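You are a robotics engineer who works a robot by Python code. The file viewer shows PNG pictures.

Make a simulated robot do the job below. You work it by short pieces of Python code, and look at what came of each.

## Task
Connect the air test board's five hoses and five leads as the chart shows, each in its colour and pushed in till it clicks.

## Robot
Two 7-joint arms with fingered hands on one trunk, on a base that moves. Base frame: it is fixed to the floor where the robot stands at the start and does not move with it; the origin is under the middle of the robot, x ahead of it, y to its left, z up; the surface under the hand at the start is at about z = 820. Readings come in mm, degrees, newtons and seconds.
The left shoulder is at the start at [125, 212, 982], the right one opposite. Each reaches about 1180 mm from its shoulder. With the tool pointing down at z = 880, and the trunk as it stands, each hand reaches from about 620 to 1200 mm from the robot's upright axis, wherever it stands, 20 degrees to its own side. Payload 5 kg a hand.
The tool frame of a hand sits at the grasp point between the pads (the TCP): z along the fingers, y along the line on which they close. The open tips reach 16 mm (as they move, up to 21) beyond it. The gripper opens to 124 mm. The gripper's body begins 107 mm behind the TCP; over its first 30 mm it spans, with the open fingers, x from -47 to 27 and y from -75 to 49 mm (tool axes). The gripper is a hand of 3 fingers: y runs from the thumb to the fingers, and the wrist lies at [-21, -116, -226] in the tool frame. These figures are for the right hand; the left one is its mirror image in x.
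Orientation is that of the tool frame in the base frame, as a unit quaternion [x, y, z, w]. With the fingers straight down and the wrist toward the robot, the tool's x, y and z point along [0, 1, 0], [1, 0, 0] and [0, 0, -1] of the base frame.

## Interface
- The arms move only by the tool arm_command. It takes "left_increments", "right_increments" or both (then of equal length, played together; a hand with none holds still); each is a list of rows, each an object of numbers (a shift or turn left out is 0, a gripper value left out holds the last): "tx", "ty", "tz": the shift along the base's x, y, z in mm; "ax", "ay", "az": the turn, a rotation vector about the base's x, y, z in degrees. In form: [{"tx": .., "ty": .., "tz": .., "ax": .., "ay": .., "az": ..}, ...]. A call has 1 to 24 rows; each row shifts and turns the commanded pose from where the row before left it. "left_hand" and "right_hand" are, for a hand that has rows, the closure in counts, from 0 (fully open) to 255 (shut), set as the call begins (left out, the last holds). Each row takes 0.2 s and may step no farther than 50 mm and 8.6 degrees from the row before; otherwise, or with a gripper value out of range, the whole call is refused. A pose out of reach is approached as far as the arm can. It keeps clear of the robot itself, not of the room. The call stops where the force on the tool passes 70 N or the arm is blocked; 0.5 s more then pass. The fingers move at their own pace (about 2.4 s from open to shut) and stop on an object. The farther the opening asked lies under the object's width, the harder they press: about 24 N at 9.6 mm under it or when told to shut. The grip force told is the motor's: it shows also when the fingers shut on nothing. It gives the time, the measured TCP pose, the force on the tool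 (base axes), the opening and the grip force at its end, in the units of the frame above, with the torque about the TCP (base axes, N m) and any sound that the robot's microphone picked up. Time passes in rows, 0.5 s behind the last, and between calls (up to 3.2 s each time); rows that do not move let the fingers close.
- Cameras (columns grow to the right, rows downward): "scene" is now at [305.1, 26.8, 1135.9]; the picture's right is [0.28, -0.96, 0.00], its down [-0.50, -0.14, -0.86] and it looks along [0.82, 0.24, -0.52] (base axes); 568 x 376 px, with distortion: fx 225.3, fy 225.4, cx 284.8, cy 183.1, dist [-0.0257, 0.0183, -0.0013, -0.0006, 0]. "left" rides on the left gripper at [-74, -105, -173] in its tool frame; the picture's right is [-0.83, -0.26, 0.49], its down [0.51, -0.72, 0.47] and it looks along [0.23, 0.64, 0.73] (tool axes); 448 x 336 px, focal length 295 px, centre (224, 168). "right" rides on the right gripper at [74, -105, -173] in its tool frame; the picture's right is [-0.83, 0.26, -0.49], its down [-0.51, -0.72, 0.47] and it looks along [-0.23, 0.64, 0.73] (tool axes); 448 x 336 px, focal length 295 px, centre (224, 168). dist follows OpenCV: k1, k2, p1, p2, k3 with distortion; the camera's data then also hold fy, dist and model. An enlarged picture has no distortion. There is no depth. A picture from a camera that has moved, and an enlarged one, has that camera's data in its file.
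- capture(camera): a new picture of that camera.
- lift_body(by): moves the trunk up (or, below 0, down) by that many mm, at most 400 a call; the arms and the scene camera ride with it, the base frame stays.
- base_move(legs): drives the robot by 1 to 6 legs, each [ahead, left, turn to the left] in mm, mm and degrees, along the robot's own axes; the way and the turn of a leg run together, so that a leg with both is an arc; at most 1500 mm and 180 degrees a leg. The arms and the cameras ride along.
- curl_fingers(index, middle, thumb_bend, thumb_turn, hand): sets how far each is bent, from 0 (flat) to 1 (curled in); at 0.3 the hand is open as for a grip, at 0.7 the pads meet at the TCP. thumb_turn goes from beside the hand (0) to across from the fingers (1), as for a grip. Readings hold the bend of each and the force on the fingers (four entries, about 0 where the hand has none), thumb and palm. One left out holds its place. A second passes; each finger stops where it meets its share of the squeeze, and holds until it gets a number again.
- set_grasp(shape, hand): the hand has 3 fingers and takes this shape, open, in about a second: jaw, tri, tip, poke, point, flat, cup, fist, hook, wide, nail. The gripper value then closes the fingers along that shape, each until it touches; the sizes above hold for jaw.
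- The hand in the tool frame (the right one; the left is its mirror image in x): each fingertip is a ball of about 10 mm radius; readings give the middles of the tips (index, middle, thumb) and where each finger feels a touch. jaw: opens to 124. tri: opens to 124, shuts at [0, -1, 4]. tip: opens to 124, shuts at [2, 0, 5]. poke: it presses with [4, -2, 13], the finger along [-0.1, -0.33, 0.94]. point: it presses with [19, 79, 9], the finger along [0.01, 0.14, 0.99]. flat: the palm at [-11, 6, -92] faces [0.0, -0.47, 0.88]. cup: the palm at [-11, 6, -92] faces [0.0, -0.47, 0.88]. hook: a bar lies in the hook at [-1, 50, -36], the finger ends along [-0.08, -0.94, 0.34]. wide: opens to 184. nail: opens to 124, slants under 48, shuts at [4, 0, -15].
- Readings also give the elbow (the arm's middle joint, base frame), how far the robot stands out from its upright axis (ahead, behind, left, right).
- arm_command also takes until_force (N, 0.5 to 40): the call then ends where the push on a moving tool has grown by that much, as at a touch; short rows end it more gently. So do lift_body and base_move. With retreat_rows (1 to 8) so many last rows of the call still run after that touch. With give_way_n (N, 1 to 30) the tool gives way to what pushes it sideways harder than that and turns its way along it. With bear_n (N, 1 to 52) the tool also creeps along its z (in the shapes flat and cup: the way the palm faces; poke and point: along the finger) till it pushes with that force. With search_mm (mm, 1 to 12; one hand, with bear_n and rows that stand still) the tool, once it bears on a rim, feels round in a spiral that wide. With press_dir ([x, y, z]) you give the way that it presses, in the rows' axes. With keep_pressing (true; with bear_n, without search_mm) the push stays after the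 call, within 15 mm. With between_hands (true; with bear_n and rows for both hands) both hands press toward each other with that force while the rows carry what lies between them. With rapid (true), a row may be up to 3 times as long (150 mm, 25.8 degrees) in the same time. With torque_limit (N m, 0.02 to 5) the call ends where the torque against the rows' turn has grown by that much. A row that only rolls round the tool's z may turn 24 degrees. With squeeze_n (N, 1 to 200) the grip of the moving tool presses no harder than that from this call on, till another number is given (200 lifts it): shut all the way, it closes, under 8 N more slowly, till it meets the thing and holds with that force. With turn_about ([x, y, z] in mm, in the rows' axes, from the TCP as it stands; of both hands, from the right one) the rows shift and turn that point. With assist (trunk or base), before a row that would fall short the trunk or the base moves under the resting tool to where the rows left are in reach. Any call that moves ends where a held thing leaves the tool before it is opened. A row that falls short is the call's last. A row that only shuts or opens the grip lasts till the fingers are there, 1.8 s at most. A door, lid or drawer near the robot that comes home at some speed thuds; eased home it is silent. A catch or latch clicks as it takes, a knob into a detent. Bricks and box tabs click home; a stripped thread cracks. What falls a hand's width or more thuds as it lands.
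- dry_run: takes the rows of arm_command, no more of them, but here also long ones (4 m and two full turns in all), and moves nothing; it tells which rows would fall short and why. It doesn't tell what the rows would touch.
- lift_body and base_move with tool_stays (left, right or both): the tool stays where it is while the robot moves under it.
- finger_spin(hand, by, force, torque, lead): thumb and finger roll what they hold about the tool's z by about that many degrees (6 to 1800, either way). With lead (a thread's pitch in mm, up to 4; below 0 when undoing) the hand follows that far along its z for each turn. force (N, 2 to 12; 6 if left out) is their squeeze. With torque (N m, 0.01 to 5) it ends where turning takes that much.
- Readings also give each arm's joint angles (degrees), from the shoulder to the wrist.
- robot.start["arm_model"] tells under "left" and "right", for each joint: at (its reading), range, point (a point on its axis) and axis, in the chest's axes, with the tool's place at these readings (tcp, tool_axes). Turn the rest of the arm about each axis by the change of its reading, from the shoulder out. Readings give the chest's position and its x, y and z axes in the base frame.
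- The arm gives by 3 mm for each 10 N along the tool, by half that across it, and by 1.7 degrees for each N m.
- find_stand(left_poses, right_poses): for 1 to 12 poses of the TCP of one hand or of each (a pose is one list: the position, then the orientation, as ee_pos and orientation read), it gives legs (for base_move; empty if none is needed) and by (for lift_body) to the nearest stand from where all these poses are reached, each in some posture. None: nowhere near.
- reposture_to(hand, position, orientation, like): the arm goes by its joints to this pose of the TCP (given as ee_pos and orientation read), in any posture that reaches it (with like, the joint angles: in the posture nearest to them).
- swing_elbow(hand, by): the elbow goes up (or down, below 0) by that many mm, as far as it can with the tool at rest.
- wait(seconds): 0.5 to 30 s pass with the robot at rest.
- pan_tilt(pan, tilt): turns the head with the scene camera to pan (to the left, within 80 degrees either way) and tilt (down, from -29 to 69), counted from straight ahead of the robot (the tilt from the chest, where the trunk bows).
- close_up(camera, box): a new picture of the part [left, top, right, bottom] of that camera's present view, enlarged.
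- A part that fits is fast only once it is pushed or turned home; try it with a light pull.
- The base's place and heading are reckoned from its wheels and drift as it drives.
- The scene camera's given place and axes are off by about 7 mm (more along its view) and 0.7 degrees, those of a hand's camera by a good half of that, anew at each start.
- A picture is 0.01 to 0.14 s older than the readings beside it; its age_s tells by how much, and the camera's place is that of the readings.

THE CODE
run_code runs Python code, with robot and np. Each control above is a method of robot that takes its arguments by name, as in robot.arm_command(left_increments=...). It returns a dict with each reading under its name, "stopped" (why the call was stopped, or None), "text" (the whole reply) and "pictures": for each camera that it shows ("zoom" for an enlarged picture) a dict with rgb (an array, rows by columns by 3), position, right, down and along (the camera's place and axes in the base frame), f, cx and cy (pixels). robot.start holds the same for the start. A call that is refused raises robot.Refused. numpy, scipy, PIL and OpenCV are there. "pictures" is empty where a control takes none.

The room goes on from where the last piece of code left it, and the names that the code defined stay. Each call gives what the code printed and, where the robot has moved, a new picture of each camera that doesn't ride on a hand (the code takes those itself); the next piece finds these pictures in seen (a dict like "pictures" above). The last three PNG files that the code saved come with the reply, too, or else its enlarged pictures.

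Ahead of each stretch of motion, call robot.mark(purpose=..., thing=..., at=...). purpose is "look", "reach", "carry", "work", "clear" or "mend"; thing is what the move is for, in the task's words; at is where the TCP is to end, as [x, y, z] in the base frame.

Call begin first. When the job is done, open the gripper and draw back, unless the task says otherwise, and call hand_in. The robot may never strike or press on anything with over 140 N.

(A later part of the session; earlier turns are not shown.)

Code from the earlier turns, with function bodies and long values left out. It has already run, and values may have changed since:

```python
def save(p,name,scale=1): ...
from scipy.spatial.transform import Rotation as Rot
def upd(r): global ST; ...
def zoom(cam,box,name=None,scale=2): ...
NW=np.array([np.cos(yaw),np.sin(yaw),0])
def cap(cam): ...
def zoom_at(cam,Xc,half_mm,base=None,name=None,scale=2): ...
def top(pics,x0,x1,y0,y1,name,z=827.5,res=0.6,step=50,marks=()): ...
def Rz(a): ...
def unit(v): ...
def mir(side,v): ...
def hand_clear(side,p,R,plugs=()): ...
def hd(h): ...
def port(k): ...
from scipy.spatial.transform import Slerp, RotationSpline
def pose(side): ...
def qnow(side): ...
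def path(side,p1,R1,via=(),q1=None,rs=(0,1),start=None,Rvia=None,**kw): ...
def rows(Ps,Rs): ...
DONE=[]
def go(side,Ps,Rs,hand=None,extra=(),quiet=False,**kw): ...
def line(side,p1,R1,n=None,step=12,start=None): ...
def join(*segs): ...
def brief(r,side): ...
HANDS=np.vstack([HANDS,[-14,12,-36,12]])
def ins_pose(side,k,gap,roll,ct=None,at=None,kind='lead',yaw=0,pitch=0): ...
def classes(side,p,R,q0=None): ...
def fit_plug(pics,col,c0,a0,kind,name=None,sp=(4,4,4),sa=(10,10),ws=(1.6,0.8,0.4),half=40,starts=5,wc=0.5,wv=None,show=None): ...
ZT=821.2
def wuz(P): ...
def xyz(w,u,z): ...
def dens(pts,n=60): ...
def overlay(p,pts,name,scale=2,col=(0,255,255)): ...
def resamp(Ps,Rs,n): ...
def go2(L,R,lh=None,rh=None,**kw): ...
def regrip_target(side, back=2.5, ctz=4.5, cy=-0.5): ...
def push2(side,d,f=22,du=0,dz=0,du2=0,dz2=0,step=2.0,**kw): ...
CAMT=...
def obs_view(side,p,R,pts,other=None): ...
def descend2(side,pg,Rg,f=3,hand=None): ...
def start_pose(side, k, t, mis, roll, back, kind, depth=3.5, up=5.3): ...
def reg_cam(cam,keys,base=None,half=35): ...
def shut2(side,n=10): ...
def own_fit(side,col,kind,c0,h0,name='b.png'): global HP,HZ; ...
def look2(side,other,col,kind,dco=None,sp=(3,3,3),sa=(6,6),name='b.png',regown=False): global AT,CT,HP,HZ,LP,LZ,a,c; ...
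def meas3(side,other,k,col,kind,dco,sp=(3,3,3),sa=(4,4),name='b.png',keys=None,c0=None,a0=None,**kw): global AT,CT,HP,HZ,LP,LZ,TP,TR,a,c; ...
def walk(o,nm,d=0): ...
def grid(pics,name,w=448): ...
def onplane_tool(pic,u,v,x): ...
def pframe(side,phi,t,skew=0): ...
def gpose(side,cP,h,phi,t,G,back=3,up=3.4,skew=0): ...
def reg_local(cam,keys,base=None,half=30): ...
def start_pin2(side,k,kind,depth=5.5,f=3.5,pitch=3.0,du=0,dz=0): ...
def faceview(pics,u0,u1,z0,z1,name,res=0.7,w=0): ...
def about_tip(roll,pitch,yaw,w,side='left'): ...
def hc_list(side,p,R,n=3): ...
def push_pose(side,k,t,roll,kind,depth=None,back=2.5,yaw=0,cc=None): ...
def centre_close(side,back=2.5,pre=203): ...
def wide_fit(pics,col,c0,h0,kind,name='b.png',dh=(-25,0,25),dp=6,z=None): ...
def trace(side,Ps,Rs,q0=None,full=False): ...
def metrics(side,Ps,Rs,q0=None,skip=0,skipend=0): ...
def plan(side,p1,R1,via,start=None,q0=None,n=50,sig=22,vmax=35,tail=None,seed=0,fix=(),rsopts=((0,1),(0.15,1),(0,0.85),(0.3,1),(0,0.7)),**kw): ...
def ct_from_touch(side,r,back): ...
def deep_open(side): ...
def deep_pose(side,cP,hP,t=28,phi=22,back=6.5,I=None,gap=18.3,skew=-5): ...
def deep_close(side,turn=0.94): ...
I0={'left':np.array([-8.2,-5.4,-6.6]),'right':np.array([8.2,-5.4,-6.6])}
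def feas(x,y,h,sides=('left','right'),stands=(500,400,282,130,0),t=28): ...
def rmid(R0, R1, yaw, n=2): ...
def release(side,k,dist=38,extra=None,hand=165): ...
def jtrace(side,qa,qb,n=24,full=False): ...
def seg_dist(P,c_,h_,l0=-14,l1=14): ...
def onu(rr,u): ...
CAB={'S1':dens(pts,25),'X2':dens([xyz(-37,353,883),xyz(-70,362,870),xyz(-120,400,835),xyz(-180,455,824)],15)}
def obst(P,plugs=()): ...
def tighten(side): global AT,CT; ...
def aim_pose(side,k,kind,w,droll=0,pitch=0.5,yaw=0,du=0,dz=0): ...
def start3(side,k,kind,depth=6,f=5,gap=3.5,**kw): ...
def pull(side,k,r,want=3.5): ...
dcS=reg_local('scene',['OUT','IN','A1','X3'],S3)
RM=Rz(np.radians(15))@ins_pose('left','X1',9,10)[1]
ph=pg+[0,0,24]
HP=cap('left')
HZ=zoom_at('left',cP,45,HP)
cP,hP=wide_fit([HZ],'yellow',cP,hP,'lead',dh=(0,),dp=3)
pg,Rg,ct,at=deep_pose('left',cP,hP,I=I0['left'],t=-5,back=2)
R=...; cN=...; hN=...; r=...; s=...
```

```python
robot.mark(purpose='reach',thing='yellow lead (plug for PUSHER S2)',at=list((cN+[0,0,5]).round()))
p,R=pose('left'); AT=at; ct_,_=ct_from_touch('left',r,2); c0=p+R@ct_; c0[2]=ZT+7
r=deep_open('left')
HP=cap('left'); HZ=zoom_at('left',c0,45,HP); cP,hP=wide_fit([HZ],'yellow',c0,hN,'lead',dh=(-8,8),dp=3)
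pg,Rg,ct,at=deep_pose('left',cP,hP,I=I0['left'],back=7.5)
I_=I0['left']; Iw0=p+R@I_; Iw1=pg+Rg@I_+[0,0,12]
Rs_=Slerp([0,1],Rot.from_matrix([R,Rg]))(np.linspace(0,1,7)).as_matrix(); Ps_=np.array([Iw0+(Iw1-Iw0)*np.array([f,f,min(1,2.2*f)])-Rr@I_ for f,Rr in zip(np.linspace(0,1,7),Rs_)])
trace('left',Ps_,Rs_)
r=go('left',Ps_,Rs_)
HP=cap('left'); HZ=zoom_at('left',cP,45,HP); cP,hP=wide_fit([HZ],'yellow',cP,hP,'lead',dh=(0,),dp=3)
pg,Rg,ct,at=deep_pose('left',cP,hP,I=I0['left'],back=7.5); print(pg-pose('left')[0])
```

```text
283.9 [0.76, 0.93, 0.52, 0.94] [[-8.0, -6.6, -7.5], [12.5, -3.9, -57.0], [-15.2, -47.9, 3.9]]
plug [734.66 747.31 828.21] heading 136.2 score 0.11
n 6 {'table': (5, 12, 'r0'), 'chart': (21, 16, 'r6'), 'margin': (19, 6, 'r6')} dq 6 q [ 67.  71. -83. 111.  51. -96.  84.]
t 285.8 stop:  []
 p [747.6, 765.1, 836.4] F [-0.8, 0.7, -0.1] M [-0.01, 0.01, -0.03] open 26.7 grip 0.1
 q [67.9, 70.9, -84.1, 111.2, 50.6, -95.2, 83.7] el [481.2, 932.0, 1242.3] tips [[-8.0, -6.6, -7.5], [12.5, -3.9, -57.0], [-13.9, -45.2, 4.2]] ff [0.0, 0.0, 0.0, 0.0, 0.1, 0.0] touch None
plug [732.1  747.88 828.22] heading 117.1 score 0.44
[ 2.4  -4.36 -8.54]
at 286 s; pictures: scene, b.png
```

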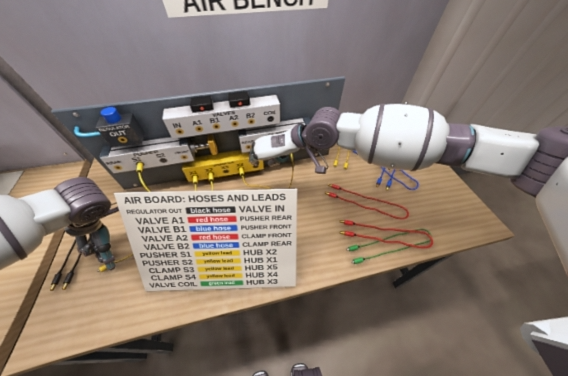

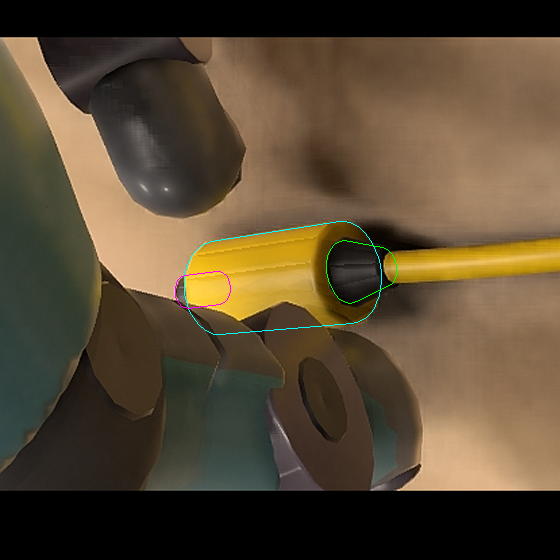

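```python
hH=134.0
gpt=cP-hd(hP)*7.0; cV=gpt+hd(hH)*7.0
pg,Rg,ct,at=deep_pose('left',cV,hH,I=I0['left'],back=7.0,gap=19.3); print(pg-pose('left')[0]); trace('left',*line('left',pg,Rg,2))
r=descend2('left',pg,Rg,f=2)
r=deep_close('left')
if r['left_grip_force']>6:
    robot.mark(purpose='carry',thing='yellow lead to PUSHER S2',at=list((port('S2')-NW*30).round()))
    r=upd(robot.arm_command(left_increments=[{'tz':4},{'tz':6,'ty':3},{'tz':10,'ty':7},{'tz':12,'ty':10}])); brief(r,'left')
    AT=at; CT,AT=ct_from_touch('left',r,7); print(CT,AT)
    p,R=pose('left'); HZ=zoom_at('left',p+R@CT,40); S3=cap('scene'); SZ=zoom_at('scene',p+R@CT,45,S3); SZ['dc']=dcS
    c,a=fit_plug([HZ,SZ],'yellow',p+R@CT,R@AT,'lead','b.png',sp=(2.5,1.5,1.5),sa=(8,6)); CT,AT=R.T@(c-p),R.T@a; print(CT,AT,'knuckle',(mir('left',HANDS[13,:3])-CT)@AT)
```

```text
[-3.42  0.15 -8.54]
n 2 {'table': (5, 12, 'r2'), 'chart': (19, 16, 'r1'), 'cable': (59, 14, 'r0'), 'margin': (19, 6, 'r0')} dq 0 q [ 67.  71. -85. 111.  49. -94.  83.]
t 288.4 stop: stopped in row 10 (left hand): the force on the tool changed by as much as was asked; the commanded pose now lies on the row's line, as far along as the tool go []
 p [744.1, 766.1, 827.3] F [-0.2, 0.9, 2.5] M [0.02, -0.01, -0.02] open 25.3 grip 1.5
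 q [67.0, 71.0, -84.3, 111.2, 49.7, -93.5, 82.8] el [478.3, 935.3, 1240.6] tips [[-9.1, -6.8, -5.9], [12.5, -3.9, -57.0], [-13.9, -45.2, 4.2]] ff [2.5, 0.0, 0.1, 0.1, 0.0, 0.1] touch [[-14.6, -1.8, 1.0], None, None]
 tips z 9.0 11.3 vs plan [-0.1  0.9 -0.6]
t 289.6 stop:  []
 p [744.5, 766.1, 827.4] F [-1.8, -2.4, 6.8] M [-0.16, 0.03, -0.06] open 14.2 grip 15.8
 q [67.1, 71.0, -84.3, 111.2, 49.9, -93.5, 82.6] el [478.3, 935.3, 1240.6] tips [[-7.6, -3.8, -7.1], [12.5, -3.9, -57.0], [-6.2, -30.9, 5.8]] ff [14.2, 0.1, 0.0, 0.1, 16.9, 0.0] touch [[-6.3, -8.9, 1.6], None, [-8.1, -22.5, 5.0]]
[0.76, 0.93, 0.69, 0.98] [9.76 9.  ]
t 290.8 stop:  []
 p [745.1, 785.4, 858.8] F [-1.1, -0.2, -0.3] M [0.0, 0.01, 0.0] open 13.6 grip 14.5
 q [68.2, 74.0, -82.6, 112.5, 51.3, -94.4, 80.1] el [461.5, 943.7, 1260.5] tips [[-6.7, -2.5, -5.7], [12.5, -3.9, -57.0], [-9.1, -28.6, 6.2]] ff [15.3, 0.0, 0.1, 0.0, 14.6, 0.0] touch [[-9.1, -6.6, 0.8], None, [-8.7, -20.8, 4.2]]
[ -2.72 -12.82   5.67] [0.88 0.13 0.45]
fit shift [ 2.99 -0.04 -1.79  7.87  1.32] score 0.23 2nd [ 0.04 -0.13 -0.17 -0.39 -0.45]
[ -0.91 -11.81   8.47] [ 0.88 -0.01  0.48] knuckle -8.809175796708523
at 291 s; pictures: scene, b.png
```

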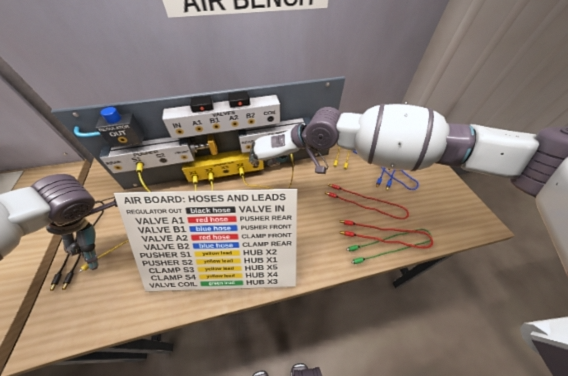

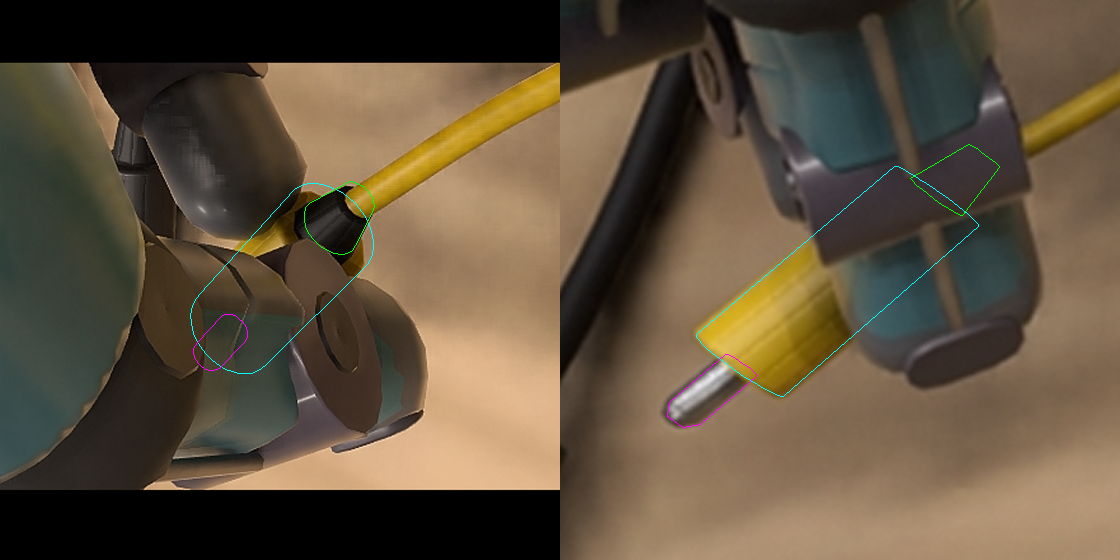

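```python
import inspect
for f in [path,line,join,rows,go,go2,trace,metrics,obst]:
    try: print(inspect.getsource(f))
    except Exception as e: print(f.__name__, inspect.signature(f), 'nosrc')
S=cap('scene'); save(S,'a.png',2) if 'scale' in str(inspect.signature(save)) else save(S,'a.png')
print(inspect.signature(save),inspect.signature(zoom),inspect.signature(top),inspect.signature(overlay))
```

```text
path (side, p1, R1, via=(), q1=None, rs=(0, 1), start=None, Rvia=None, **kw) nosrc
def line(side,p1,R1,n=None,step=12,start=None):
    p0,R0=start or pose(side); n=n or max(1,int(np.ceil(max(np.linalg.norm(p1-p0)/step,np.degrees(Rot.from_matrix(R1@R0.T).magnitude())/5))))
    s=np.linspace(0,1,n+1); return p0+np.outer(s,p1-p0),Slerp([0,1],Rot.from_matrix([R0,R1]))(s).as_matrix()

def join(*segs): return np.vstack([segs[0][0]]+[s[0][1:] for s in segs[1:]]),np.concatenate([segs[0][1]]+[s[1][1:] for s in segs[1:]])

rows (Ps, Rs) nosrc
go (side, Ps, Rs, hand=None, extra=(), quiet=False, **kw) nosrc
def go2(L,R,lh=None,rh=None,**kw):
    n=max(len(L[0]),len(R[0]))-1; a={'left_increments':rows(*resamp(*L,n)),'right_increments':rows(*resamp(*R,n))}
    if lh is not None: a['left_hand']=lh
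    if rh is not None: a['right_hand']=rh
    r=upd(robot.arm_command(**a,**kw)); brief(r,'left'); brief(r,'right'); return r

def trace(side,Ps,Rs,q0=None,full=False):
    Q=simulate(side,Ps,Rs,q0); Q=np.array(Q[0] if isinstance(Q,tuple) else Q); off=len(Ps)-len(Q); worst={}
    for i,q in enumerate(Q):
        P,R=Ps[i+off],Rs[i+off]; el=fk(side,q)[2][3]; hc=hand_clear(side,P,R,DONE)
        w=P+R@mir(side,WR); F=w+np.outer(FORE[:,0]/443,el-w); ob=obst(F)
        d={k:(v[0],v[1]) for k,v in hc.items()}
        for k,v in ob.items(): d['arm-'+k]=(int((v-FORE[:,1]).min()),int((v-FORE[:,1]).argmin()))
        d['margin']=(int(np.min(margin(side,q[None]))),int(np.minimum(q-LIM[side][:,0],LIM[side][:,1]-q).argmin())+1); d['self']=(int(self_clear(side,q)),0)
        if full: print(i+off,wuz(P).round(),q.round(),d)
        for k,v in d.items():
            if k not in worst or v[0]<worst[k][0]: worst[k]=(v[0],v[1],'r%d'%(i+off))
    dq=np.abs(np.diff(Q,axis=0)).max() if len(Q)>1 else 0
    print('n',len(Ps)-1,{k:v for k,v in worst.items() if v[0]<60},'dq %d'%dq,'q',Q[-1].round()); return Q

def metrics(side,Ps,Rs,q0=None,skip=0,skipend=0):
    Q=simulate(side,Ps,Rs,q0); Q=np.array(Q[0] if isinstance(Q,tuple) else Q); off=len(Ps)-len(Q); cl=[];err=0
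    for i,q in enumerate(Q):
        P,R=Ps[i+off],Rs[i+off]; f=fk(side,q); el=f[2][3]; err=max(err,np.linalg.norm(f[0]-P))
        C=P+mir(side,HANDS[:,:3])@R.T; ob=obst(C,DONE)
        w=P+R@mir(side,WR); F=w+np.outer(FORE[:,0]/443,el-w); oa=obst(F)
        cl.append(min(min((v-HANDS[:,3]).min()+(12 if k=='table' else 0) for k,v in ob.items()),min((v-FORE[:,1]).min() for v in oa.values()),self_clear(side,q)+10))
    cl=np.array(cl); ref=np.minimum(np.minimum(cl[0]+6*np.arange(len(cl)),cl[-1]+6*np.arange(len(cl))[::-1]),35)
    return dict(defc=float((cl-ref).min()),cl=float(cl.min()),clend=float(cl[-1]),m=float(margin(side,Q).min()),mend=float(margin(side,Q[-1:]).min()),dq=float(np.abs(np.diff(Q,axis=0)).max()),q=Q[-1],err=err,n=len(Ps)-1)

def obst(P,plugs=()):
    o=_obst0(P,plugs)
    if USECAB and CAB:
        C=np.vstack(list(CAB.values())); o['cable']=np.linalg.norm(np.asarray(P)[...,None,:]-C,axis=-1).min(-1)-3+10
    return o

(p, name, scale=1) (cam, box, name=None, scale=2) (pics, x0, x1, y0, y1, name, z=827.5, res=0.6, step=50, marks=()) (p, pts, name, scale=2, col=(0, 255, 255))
at 291 s; pictures: a.png
```

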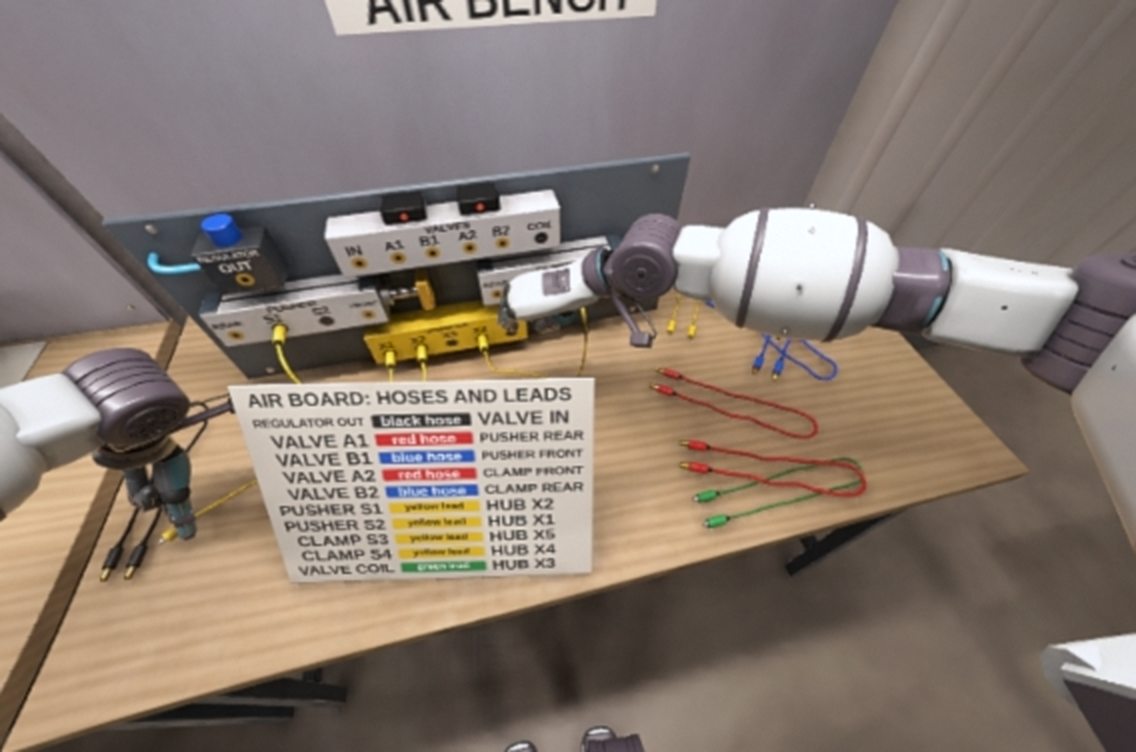

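```python
side='left'; k='S2'
CT=np.array([-1.8,-12.3,7.]); AT=unit(np.array([0.88,0.05,0.47]))
p0,R0=pose(side); print(p0,wuz(p0),qnow(side))
for roll in (12,15,18,22):
    p1,R1=ins_pose(side,k,9,roll); print(roll,wuz(p1).round(),hc_list(side,*ins_pose(side,k,-11,roll)),hand_clear(side,*ins_pose(side,k,-11,roll),DONE)); print(classes(side,p1,R1))
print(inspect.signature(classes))
```

```text
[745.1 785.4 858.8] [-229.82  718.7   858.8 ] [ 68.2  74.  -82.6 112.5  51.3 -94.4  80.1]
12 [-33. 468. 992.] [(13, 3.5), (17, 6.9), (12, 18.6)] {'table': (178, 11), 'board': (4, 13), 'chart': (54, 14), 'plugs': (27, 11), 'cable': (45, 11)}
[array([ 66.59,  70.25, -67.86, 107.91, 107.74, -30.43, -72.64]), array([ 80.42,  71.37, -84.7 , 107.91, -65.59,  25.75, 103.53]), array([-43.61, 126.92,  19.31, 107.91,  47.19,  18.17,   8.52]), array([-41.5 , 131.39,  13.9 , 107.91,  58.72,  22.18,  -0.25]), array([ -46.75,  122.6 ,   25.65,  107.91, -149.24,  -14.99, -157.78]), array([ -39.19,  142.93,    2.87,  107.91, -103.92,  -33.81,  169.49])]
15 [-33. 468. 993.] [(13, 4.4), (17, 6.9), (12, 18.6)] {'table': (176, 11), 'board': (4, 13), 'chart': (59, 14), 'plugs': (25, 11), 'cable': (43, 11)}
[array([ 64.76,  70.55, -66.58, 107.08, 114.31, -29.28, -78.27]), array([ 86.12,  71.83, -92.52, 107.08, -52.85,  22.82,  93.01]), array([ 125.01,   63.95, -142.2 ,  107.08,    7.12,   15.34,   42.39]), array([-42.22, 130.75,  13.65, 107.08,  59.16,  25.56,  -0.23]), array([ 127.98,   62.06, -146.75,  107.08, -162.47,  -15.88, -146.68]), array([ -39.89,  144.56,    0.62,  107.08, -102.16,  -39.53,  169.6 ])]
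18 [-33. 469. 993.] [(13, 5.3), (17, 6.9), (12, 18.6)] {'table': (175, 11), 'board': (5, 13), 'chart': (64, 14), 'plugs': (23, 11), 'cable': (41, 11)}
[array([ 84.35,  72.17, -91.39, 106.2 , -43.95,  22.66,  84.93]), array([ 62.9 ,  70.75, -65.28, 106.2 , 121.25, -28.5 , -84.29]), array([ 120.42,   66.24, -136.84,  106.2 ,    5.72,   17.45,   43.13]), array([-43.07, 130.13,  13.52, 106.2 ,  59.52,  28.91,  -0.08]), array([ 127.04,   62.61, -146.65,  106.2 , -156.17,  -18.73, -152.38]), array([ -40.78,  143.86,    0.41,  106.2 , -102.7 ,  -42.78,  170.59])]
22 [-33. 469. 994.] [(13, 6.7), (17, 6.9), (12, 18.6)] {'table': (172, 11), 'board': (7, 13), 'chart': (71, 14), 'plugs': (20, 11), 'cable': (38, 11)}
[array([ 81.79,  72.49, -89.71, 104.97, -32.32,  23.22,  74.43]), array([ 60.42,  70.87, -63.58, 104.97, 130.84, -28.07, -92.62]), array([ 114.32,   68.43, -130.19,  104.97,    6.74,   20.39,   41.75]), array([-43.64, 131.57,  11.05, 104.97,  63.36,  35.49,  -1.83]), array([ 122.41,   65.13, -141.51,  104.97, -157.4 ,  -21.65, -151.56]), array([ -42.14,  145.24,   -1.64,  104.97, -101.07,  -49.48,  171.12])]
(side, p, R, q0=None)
at 291 s; pictures: none, as the robot has not moved
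```

```python
p1,R1=ins_pose(side,k,11,14)
Rv=rmid(R0,R1,-129,2)
via=[xyz(-205,700,915),xyz(-160,630,1000),xyz(-95,520,1030)]
s=plan(side,p1,R1,via,Rvia=Rv,n=60,vmax=30)
Q=trace(side,*s,full=True)
```

```text
rs (0, 0.85) via [array([-199.,  811.,  922.]), array([ -81.,  652., 1060.]), array([ -77.,  491., 1083.])]
n 22 {'table': (36, 12, 'r0'), 'board': (25, 13, 'r22'), 'chart': (37, 14, 'r3'), 'plugs': (27, 11, 'r22'), 'cable': (45, 11, 'r22'), 'margin': (15, 4, 'r11'), 'self': (49, 0, 'r19')} dq 19 q [ 74.  72. -78. 108. 116. -27. -79.]
0 [-230.  719.  859.] [ 68.  74. -83. 112.  51. -94.  80.] {'table': (36, 12), 'board': (140, 16), 'chart': (42, 16), 'plugs': (103, 14), 'cable': (81, 14), 'arm-table': (245, 0), 'arm-board': (191, 0), 'arm-chart': (88, 0), 'arm-cable': (199, 0), 'margin': (20, 6), 'self': (91, 0)}
1 [-227.  728.  865.] [ 69.  75. -83. 113.  50. -93.  78.] {'table': (43, 12), 'board': (145, 16), 'chart': (45, 14), 'plugs': (110, 14), 'cable': (91, 14), 'arm-table': (251, 0), 'arm-board': (197, 0), 'arm-chart': (96, 0), 'arm-cable': (209, 0), 'margin': (21, 6), 'self': (90, 0)}
2 [-218.  745.  881.] [ 69.  78. -83. 115.  47. -91.  72.] {'table': (61, 12), 'board': (156, 6), 'chart': (39, 14), 'plugs': (129, 14), 'cable': (114, 14), 'arm-table': (266, 0), 'arm-board': (210, 0), 'arm-chart': (113, 0), 'arm-cable': (230, 0), 'margin': (24, 6), 'self': (89, 0)}
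3 [-207.  756.  900.] [ 70.  80. -82. 117.  44. -87.  66.] {'table': (81, 12), 'board': (153, 6), 'chart': (37, 14), 'plugs': (149, 14), 'cable': (138, 14), 'arm-table': (283, 0), 'arm-board': (222, 0), 'arm-chart': (128, 0), 'arm-cable': (250, 0), 'margin': (26, 4), 'self': (88, 0)}
4 [-195.  760.  918.] [ 71.  82. -82. 119.  41. -84.  60.] {'table': (100, 12), 'board': (145, 8), 'chart': (38, 14), 'plugs': (169, 14), 'cable': (159, 14), 'arm-table': (298, 0), 'arm-board': (234, 0), 'arm-chart': (140, 0), 'arm-cable': (267, 0), 'margin': (25, 4), 'self': (86, 0)}
5 [-183.  758.  935.] [ 72.  83. -82. 121.  38. -81.  55.] {'table': (120, 12), 'board': (132, 8), 'chart': (43, 14), 'plugs': (164, 6), 'cable': (172, 6), 'arm-table': (312, 0), 'arm-board': (244, 0), 'arm-chart': (150, 0), 'arm-cable': (282, 0), 'margin': (23, 4), 'self': (85, 0)}
6 [-170.  750.  953.] [ 73.  84. -81. 123.  36. -77.  50.] {'table': (138, 12), 'board': (118, 8), 'chart': (51, 14), 'plugs': (154, 8), 'cable': (165, 6), 'arm-table': (326, 0), 'arm-board': (253, 0), 'arm-chart': (158, 0), 'arm-cable': (296, 0), 'margin': (21, 4), 'self': (83, 0)}
7 [-158.  738.  970.] [ 74.  85. -81. 124.  35. -73.  46.] {'table': (157, 12), 'board': (104, 8), 'chart': (60, 14), 'plugs': (137, 8), 'cable': (151, 8), 'arm-table': (339, 0), 'arm-board': (261, 0), 'arm-chart': (166, 0), 'arm-cable': (307, 0), 'margin': (19, 4), 'self': (81, 0)}
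8 [-145.  722.  985.] [ 74.  86. -80. 126.  34. -69.  41.] {'table': (174, 12), 'board': (92, 8), 'chart': (71, 14), 'plugs': (122, 8), 'cable': (138, 8), 'arm-table': (351, 0), 'arm-board': (268, 0), 'arm-chart': (173, 0), 'arm-cable': (318, 0), 'margin': (18, 4), 'self': (79, 0)}
9 [-134.  703. 1000.] [ 75.  87. -80. 127.  34. -64.  36.] {'table': (190, 12), 'board': (88, 8), 'chart': (82, 14), 'plugs': (110, 8), 'cable': (128, 8), 'arm-table': (361, 2), 'arm-board': (274, 0), 'arm-chart': (180, 0), 'arm-cable': (327, 0), 'margin': (16, 4), 'self': (77, 0)}
10 [-123.  682. 1014.] [ 76.  87. -79. 128.  35. -59.  31.] {'table': (206, 12), 'board': (79, 13), 'chart': (87, 4), 'plugs': (104, 12), 'cable': (120, 12), 'arm-table': (369, 2), 'arm-board': (278, 0), 'arm-chart': (186, 0), 'arm-cable': (335, 0), 'margin': (16, 4), 'self': (75, 0)}
11 [-113.  660. 1027.] [ 76.  87. -79. 128.  37. -53.  26.] {'table': (220, 12), 'board': (74, 13), 'chart': (79, 4), 'plugs': (90, 12), 'cable': (108, 12), 'arm-table': (375, 2), 'arm-board': (280, 0), 'arm-chart': (191, 0), 'arm-cable': (341, 0), 'margin': (15, 4), 'self': (73, 0)}
12 [-104.  637. 1038.] [ 77.  87. -78. 128.  40. -47.  20.] {'table': (231, 11), 'board': (66, 13), 'chart': (74, 4), 'plugs': (84, 12), 'cable': (103, 12), 'arm-table': (381, 2), 'arm-board': (280, 0), 'arm-chart': (195, 0), 'arm-cable': (345, 0), 'margin': (15, 4), 'self': (70, 0)}
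13 [ -97.  615. 1048.] [ 78.  87. -78. 127.  45. -42.  12.] {'table': (239, 11), 'board': (61, 13), 'chart': (69, 6), 'plugs': (85, 12), 'cable': (103, 12), 'arm-table': (385, 2), 'arm-board': (277, 0), 'arm-chart': (198, 0), 'arm-cable': (347, 0), 'margin': (16, 4), 'self': (68, 0)}
14 [ -91.  593. 1055.] [ 78.  87. -78. 126.  52. -36.   2.] {'table': (246, 11), 'board': (59, 13), 'chart': (68, 6), 'plugs': (91, 12), 'cable': (108, 12), 'arm-table': (386, 2), 'arm-board': (272, 0), 'arm-chart': (199, 0), 'arm-cable': (346, 0), 'margin': (17, 4), 'self': (65, 0)}
15 [ -85.  572. 1060.] [ 79.  86. -78. 125.  62. -31. -10.] {'table': (249, 11), 'board': (58, 13), 'chart': (68, 6), 'plugs': (97, 12), 'cable': (115, 12), 'arm-table': (386, 2), 'arm-board': (263, 0), 'arm-chart': (198, 0), 'arm-cable': (341, 0), 'margin': (19, 4), 'self': (61, 0)}
16 [ -80.  551. 1061.] [ 80.  85. -78. 122.  76. -28. -26.] {'table': (250, 11), 'board': (57, 13), 'chart': (67, 9), 'plugs': (103, 12), 'cable': (120, 11), 'arm-table': (383, 2), 'arm-board': (251, 0), 'arm-chart': (194, 0), 'arm-cable': (333, 0), 'margin': (21, 4), 'self': (58, 0)}
17 [ -75.  532. 1060.] [ 80.  83. -79. 119.  92. -26. -45.] {'table': (247, 11), 'board': (56, 13), 'chart': (66, 9), 'plugs': (95, 11), 'cable': (111, 11), 'arm-table': (377, 2), 'arm-board': (235, 0), 'arm-chart': (188, 0), 'arm-cable': (320, 0), 'margin': (24, 4), 'self': (55, 0)}
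18 [ -69.  515. 1055.] [ 78.  81. -77. 116. 109. -27. -65.] {'table': (241, 11), 'board': (58, 13), 'chart': (67, 9), 'plugs': (84, 11), 'cable': (99, 11), 'arm-table': (366, 2), 'arm-board': (215, 0), 'arm-chart': (180, 0), 'arm-cable': (303, 0), 'margin': (28, 4), 'self': (52, 0)}
19 [ -61.  498. 1045.] [ 76.  78. -76. 112. 119. -30. -78.] {'table': (229, 11), 'board': (56, 17), 'chart': (65, 4), 'plugs': (68, 11), 'cable': (85, 11), 'arm-table': (352, 2), 'arm-board': (192, 0), 'arm-chart': (167, 0), 'arm-cable': (281, 0), 'margin': (31, 4), 'self': (49, 0)}
20 [ -50.  481. 1025.] [ 76.  75. -77. 111. 117. -28. -77.] {'table': (209, 11), 'board': (47, 13), 'chart': (62, 4), 'plugs': (48, 11), 'cable': (67, 11), 'arm-table': (334, 2), 'arm-board': (168, 0), 'arm-chart': (143, 0), 'arm-cable': (253, 0), 'margin': (33, 4), 'self': (51, 0)}
21 [ -40.  471. 1003.] [ 75.  73. -78. 109. 116. -27. -78.] {'table': (187, 11), 'board': (33, 13), 'chart': (56, 14), 'plugs': (32, 11), 'cable': (51, 11), 'arm-table': (316, 2), 'arm-board': (149, 0), 'arm-chart': (124, 0), 'arm-cable': (228, 0), 'margin': (35, 4), 'self': (52, 0)}
22 [-35. 468. 993.] [ 74.  72. -78. 108. 116. -27. -79.] {'table': (177, 11), 'board': (25, 13), 'chart': (52, 14), 'plugs': (27, 11), 'cable': (45, 11), 'arm-table': (307, 2), 'arm-board': (141, 0), 'arm-chart': (117, 0), 'arm-cable': (217, 0), 'margin': (36, 4), 'self': (52, 0)}
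n 22 {'table': (36, 12, 'r0'), 'board': (25, 13, 'r22'), 'chart': (37, 14, 'r3'), 'plugs': (27, 11, 'r22'), 'cable': (45, 11, 'r22'), 'margin': (15, 4, 'r11'), 'self': (49, 0, 'r19')} dq 19 q [ 74.  72. -78. 108. 116. -27. -79.]
at 291 s; pictures: none, as the robot has not moved
```

```python
via=[xyz(-200,775,922),xyz(-88,652,1055),xyz(-77,491,1075)]
s=path(side,p1,R1,via=via,vmax=30,rs=(0,0.85),Rvia=Rv); Q=trace(side,*s)
m=metrics(side,*s); print(m)
if m['cl']>20 and m['m']>10 and m['n']<=24:
    robot.mark(purpose='carry',thing='yellow lead to PUSHER S2',at=list(p1.round()))
    r=go(side,*s)
    save(cap('left'),'a.png',2); save(cap('right'),'b.png',2)
```

```text
n 22 {'table': (36, 12, 'r0'), 'board': (25, 13, 'r22'), 'chart': (19, 14, 'r4'), 'plugs': (27, 11, 'r22'), 'cable': (45, 11, 'r22'), 'margin': (14, 4, 'r11'), 'self': (50, 0, 'r19')} dq 20 q [ 75.  72. -79. 108. 117. -26. -79.]
{'defc': -16.38822930715927, 'cl': 18.61177069284073, 'clend': 25.036126406751507, 'm': 14.957864761500247, 'mend': 36.29373692167226, 'dq': 20.335781543654036, 'q': array([ 74.67,  71.6 , -78.51, 107.71, 116.86, -26.32, -79.2 ]), 'err': np.float64(1.8253813184569172), 'n': 22}
at 291 s; pictures: none, as the robot has not moved
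```

```python
via=[xyz(-198,798,922),xyz(-82,652,1060),xyz(-77,491,1078)]
s=path(side,p1,R1,via=via,vmax=30,rs=(0,0.85),Rvia=Rv); Q=trace(side,*s)
m=metrics(side,*s); print(m)
if m['cl']>22 and m['m']>10 and m['n']<=24:
    robot.mark(purpose='carry',thing='yellow lead to PUSHER S2',at=list(p1.round()))
    r=go(side,*s)
    save(cap('left'),'a.png',2); save(cap('right'),'b.png',2)
```

```text
n 22 {'table': (36, 12, 'r0'), 'board': (25, 13, 'r22'), 'chart': (31, 14, 'r3'), 'plugs': (27, 11, 'r22'), 'cable': (45, 11, 'r22'), 'margin': (15, 4, 'r10'), 'self': (50, 0, 'r19')} dq 19 q [ 74.  72. -78. 108. 117. -26. -79.]
{'defc': -3.7760109730883684, 'cl': 25.036126406751507, 'clend': 25.036126406751507, 'm': 15.635885896275482, 'mend': 36.29376716887293, 'dq': 19.97159160208789, 'q': array([ 74.29,  71.58, -78.06, 107.71, 116.65, -26.43, -79.07]), 'err': np.float64(1.8253813184569172), 'n': 22}
t 295.6 stop:  []
 p [962.9, 553.9, 992.8] F [0.2, 0.6, 0.5] M [0.03, -0.02, 0.01] open 13.4 grip 15.4
 q [75.2, 71.8, -78.5, 107.9, 116.7, -26.2, -79.3] el [486.7, 936.2, 1268.1] tips [[-7.9, -1.8, -6.2], [12.5, -3.9, -57.0], [-9.1, -28.6, 6.2]] ff [14.9, 0.0, 0.0, 0.0, 14.3, 0.0] touch [[-8.9, -6.0, 1.7], None, [-8.7, -19.9, 4.7]]
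at 296 s; pictures: scene, a.png, b.png
```

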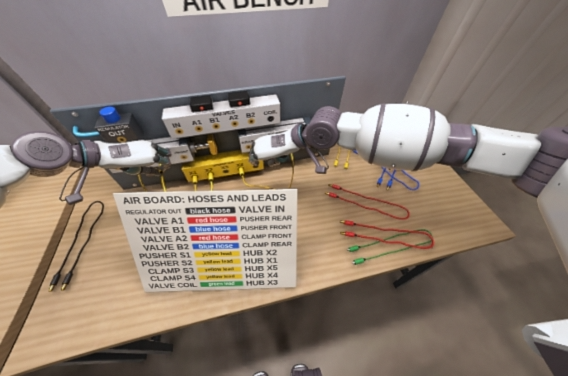

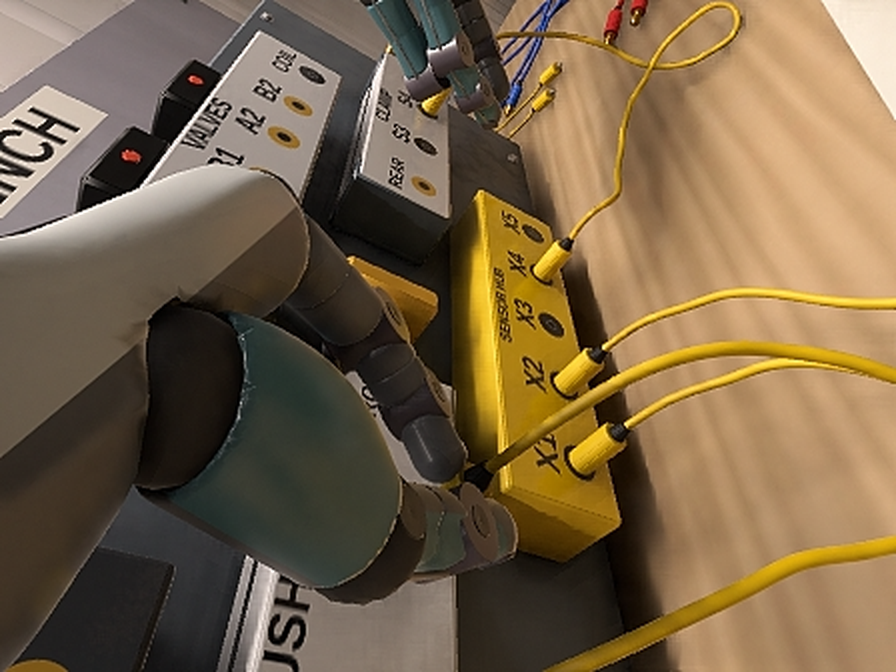

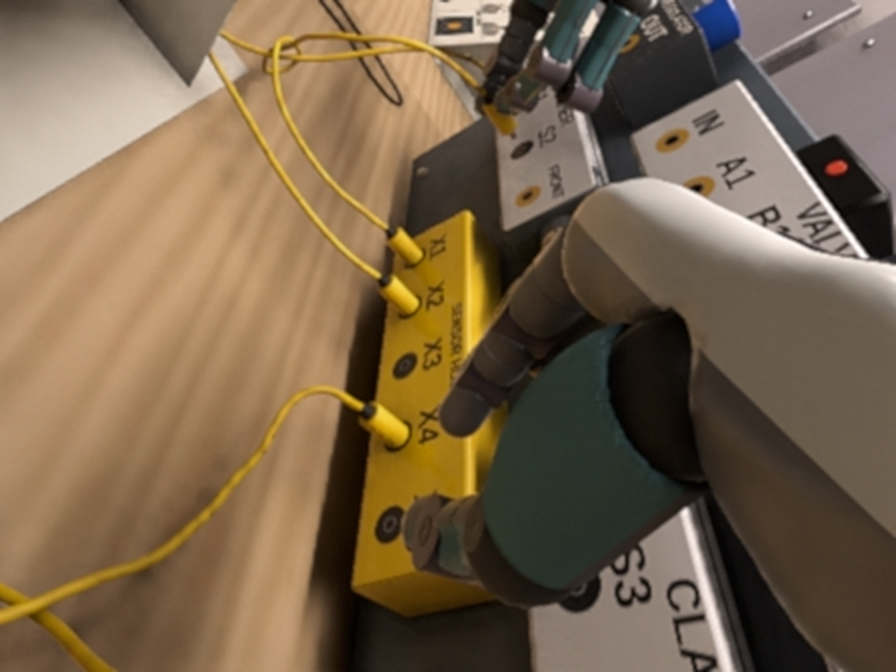

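```python
robot.mark(purpose='work',thing='yellow lead into PUSHER S2',at=list((p1+NW*20).round()))
r=tighten(side)
dcR=reg_local('right',['S2','PF','X3','IN'])
meas3(side,'right',k,'yellow','lead',dcR,sp=(2,2,2),sa=(5,5))
for dr in (0,3,6):
    print(dr,hc_list(side,*aim_pose(side,k,'lead',11,droll=dr,pitch=1.5)))
```

```text
t 296.5 stop:  []
 p [962.6, 553.7, 993.2] F [0.4, -0.3, 0.0] M [0.05, 0.01, -0.03] open 12.7 grip 19.9
 q [75.2, 71.9, -78.6, 108.0, 116.5, -26.2, -79.2] el [486.7, 936.2, 1268.1] tips [[-8.3, 0.2, -3.8], [12.5, -3.9, -57.0], [-9.3, -24.9, 6.4]] ff [19.8, 0.1, 0.0, 0.0, 19.1, 0.0] touch [[-10.7, -3.2, 3.0], None, [-10.0, -17.8, 6.1]]
reg right ['S2', 'PF', 'S2', 'PF', 'X3', 'IN'] [-0.3  -0.96 -0.45  0.15 -0.04 -0.04] rms 0.24
reg left ['A2', 'A2', 'B2', 'A2', 'B2', 'COIL', 'B2', 'COIL', 'CR', 'S3', 'CR', 'S3', 'X3', 'X5'] [-0.19  0.46 -0.48  0.02 -0.04 -0.  ] rms 0.14
true-read [0.09 0.63 0.31]
fit shift [-1.77 -0.95 -1.32 -3.01  0.71] score 0.31 2nd [ 0.17  0.32 -0.06  0.95 -0.28]
tip-port: w -11.24 u -4.30 z -0.49 axis yaw -3.0 pitch 1.1
CT [-4.4  -8.97  8.8 ] AT [0.88 0.1  0.47]
0 [(13, 2.7), (17, 6.0), (12, 15.9)]
3 [(13, 3.7), (17, 6.0), (12, 15.9)]
6 [(13, 4.7), (17, 6.0), (12, 16.0)]
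at 297 s; pictures: scene, b.png
```

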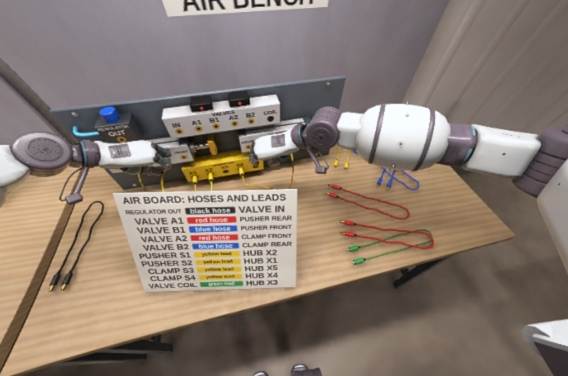

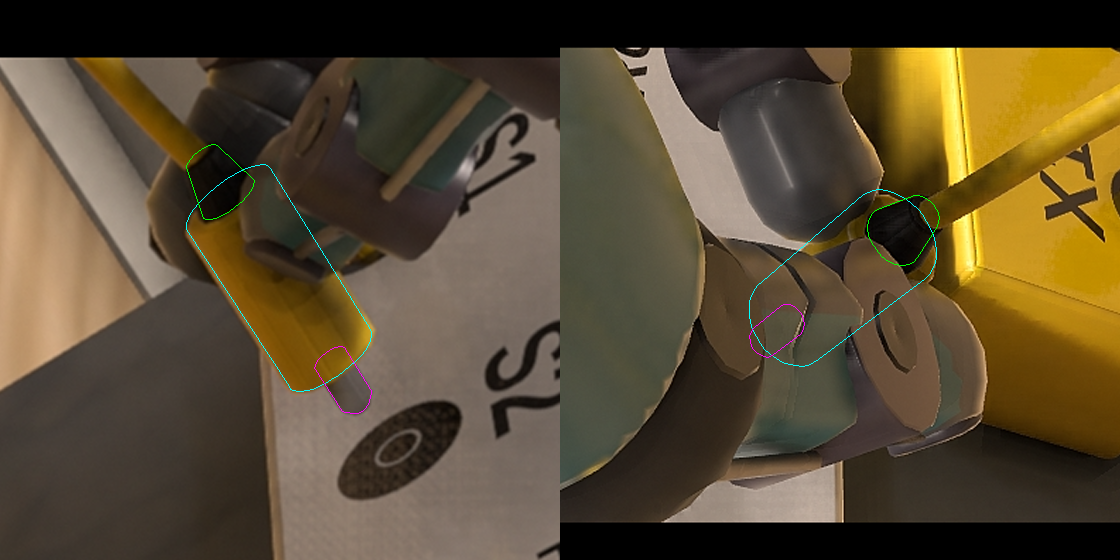

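```python
r=start3(side,k,'lead',droll=3,pitch=1.5,yaw=0,du=0.3)
LZ=zoom_at('right',port(k)-NW*12,40,name='a.png')
```

```text
t 299.0 stop: stopped in row 8 (left hand): the force on the tool changed by as much as was asked; the commanded pose now lies on the row's line, as far along as the tool got []
 p [977.0, 557.5, 993.4] F [-0.3, 0.3, 0.6] M [-0.01, 0.02, 0.03] open 12.7 grip 20.0
 q [72.5, 71.4, -75.9, 106.2, 121.3, -24.2, -82.2] el [487.2, 933.6, 1256.4] tips [[-8.7, 1.3, -3.8], [12.5, -3.9, -57.0], [-10.4, -25.5, 5.9]] ff [19.5, 0.0, 0.0, 0.0, 19.2, 0.0] touch [[-11.8, -4.0, 3.7], None, [-11.2, -16.8, 5.8]]
 F [-0.27  0.33  0.6 ]
at 299 s; pictures: scene, a.png
```

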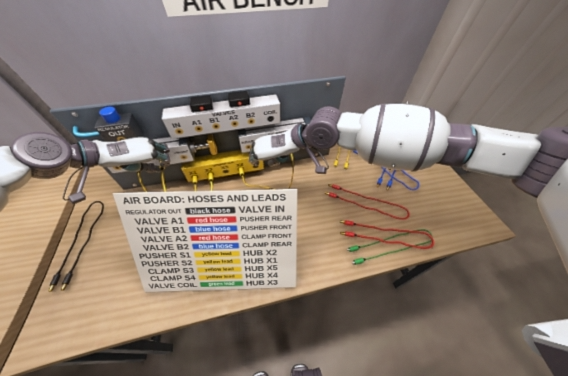

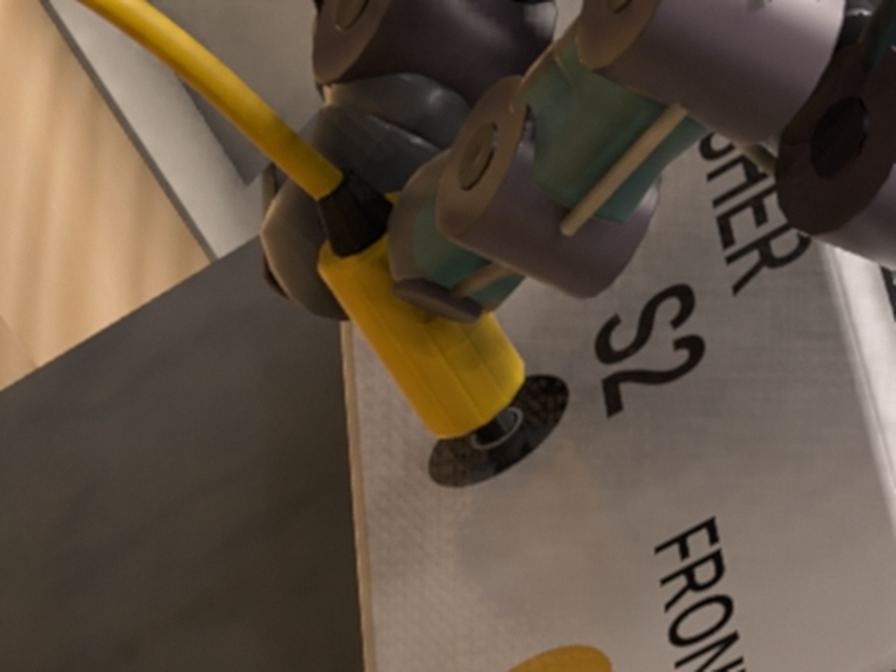

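```python
r=push2(side,13,f=22,du2=0.5)
LZ=zoom_at('right',port(k)-NW*12,40,name='a.png')
```

```text
stop None ['heard: snap'] F(wuz) [-12.78  -1.45   2.3 ] M [-0.02, 0.11, -0.01] open 12.6 grip 21.2 p [985.7, 558.6, 994.9] tips [-8.7, 1.3, -3.8] [-12.9, -24.1, 6.2] ff [22.2, 0.1, 0.0, 0.0, 19.3, 0.0]
at 301 s; pictures: scene, a.png
```

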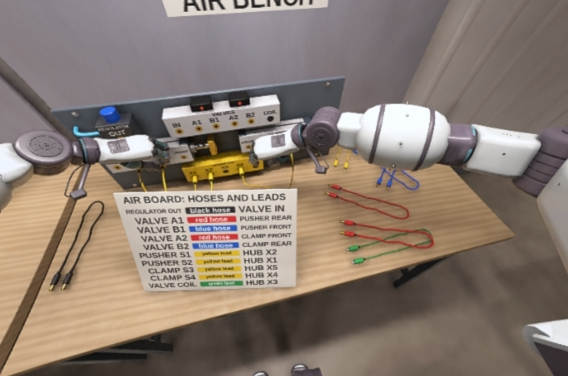

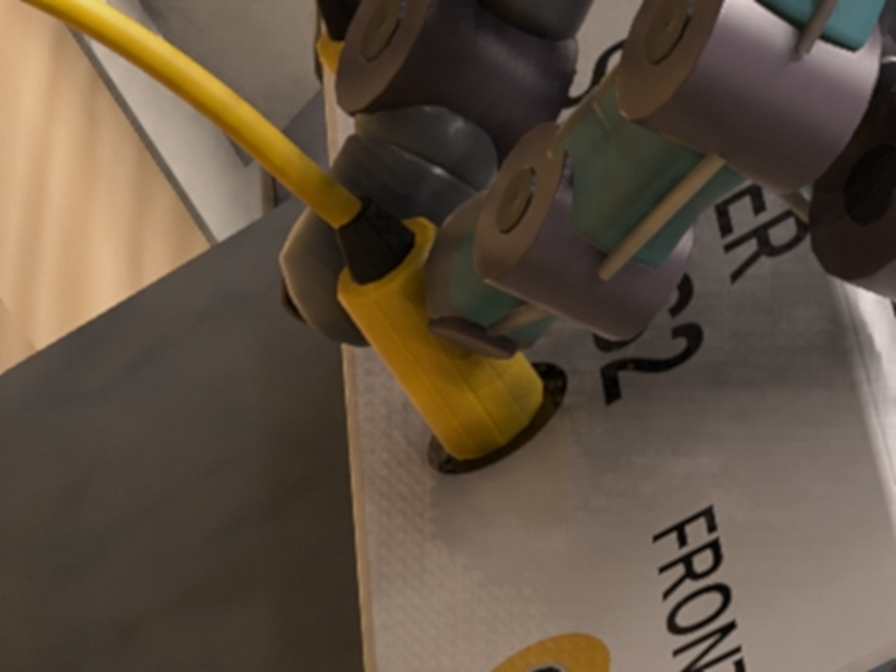

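```python
r=pull(side,k,r)
LZ=zoom_at('right',port(k)-NW*12,40,name='a.png')
```

```text
stop None [] F(wuz) [ 5.46 -0.7   2.1 ] M [0.05, -0.03, -0.03] open 12.1 grip 20.8 p [983.1, 560.6, 993.1] tips [-8.7, 1.3, -3.8] [-12.6, -23.9, 6.5] ff [21.5, 0.1, 0.0, 0.0, 18.7, 0.1]
at 302 s; pictures: scene, a.png
```

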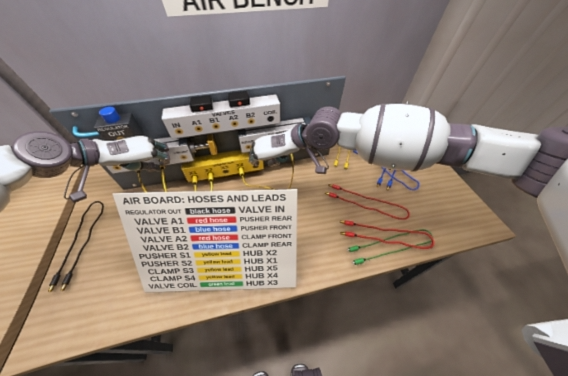

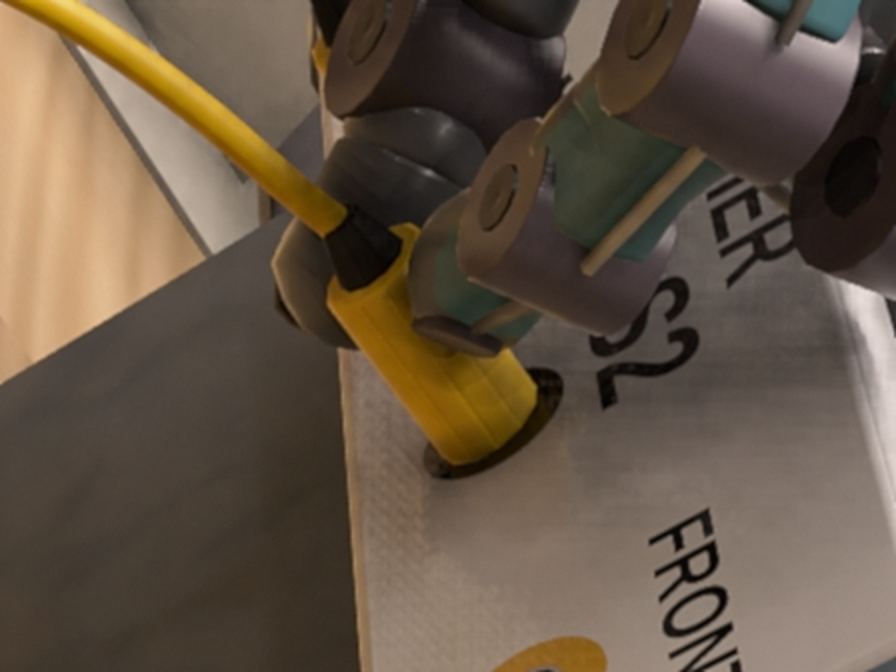

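```python
DONE.append('S2')
p,R=pose('left'); p2=p+NW*1.5-R[:,2]*34-NW*8-R[:,1]*4
keys=['X5','S3','X3','CR','CF','COIL','B2','A2','B1','A1']
pts=[port(k_)-NW*20 for k_ in keys]
print(wuz(p2))
for kk,o in zip(keys,obs_view('left',p2,R,pts)): print(kk,o)
print('right now', wuz(pose('right')[0]))
for kk,o in zip(['S2','X1','X2','S1'],obs_view('right',*pose('right'),[port(k_)-NW*20 for k_ in ['S2','X1','X2','S1']])): print(kk,o)
print(R, CAMT)
```

```text
[ -37.01  485.01 1020.19]
X5 (302, 108, 'occ53', 'd503', 'az-67', 'el-25')
S3 (251, 63, 'occ44', 'd514', 'az-69', 'el-12')
X3 (312, 152, 'occ53', 'd415', 'az-60', 'el-31')
CR (250, 82, 'occ42', 'd455', 'az-66', 'el-14')
CF (251, 33, 'occ48', 'd639', 'az-73', 'el-10')
COIL (197, 27, 'occ37', 'd515', 'az-69', 'el-1')
B2 (192, 42, 'occ31', 'd459', 'az-67', 'el-1')
A2 (186, 56, 'occ24', 'd413', 'az-64', 'el-2')
B1 (178, 76, 'occ14', 'd365', 'az-60', 'el-2')
A1 (170, 98, 'occ0', 'd322', 'az-56', 'el-2')
right now [-66.49 164.09 965.9 ]
S2 (256, 59, 'occ25', 'd478', 'az64', 'el-9')
X1 (200, 116, 'occ38', 'd448', 'az60', 'el-24')
X2 (197, 140, 'occ35', 'd405', 'az56', 'el-26')
S1 (254, 39, 'occ32', 'd542', 'az68', 'el-8')
[[ 0.84  0.18  0.52]
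 [ 0.32 -0.93 -0.19]
 [ 0.45  0.32 -0.83]] {'right': (array([  74., -105., -173.]), array([[-0.83,  0.26, -0.49],
       [-0.51, -0.72,  0.47],
       [-0.23,  0.64,  0.73]])), 'left': (array([ -74., -105., -173.]), array([[-0.83, -0.26,  0.49],
       [ 0.51, -0.72,  0.47],
       [ 0.23,  0.64,  0.73]]))}
at 302 s; pictures: none, as the robot has not moved
```

```python
r=release('left','S2',dist=34)
S=cap('scene'); 
ZY=zoom_at('scene',np.array([1060,-90,ZT+7]),170,S,'a.png')
L=cap('left'); save(L,'b.png',2)
Z2=zoom_at('left',np.array([1060,-90,ZT+7]),140,L,'c.png')
```

```text
t 303.7 stop:  []
 p [955.6, 569.4, 1020.7] F [-0.4, -0.1, 0.6] M [0.0, 0.02, 0.0] open 45.7 grip 0.1
 q [72.3, 75.1, -74.1, 109.9, 120.6, -24.6, -80.0] el [461.2, 945.5, 1272.1] tips [[-0.7, 35.1, 5.1], [12.5, -3.9, -57.0], [-0.5, -34.0, 3.9]] ff [0.0, 0.0, 0.1, 0.0, 0.1, 0.0] touch None
at 304 s; pictures: scene, a.png, b.png, c.png
```

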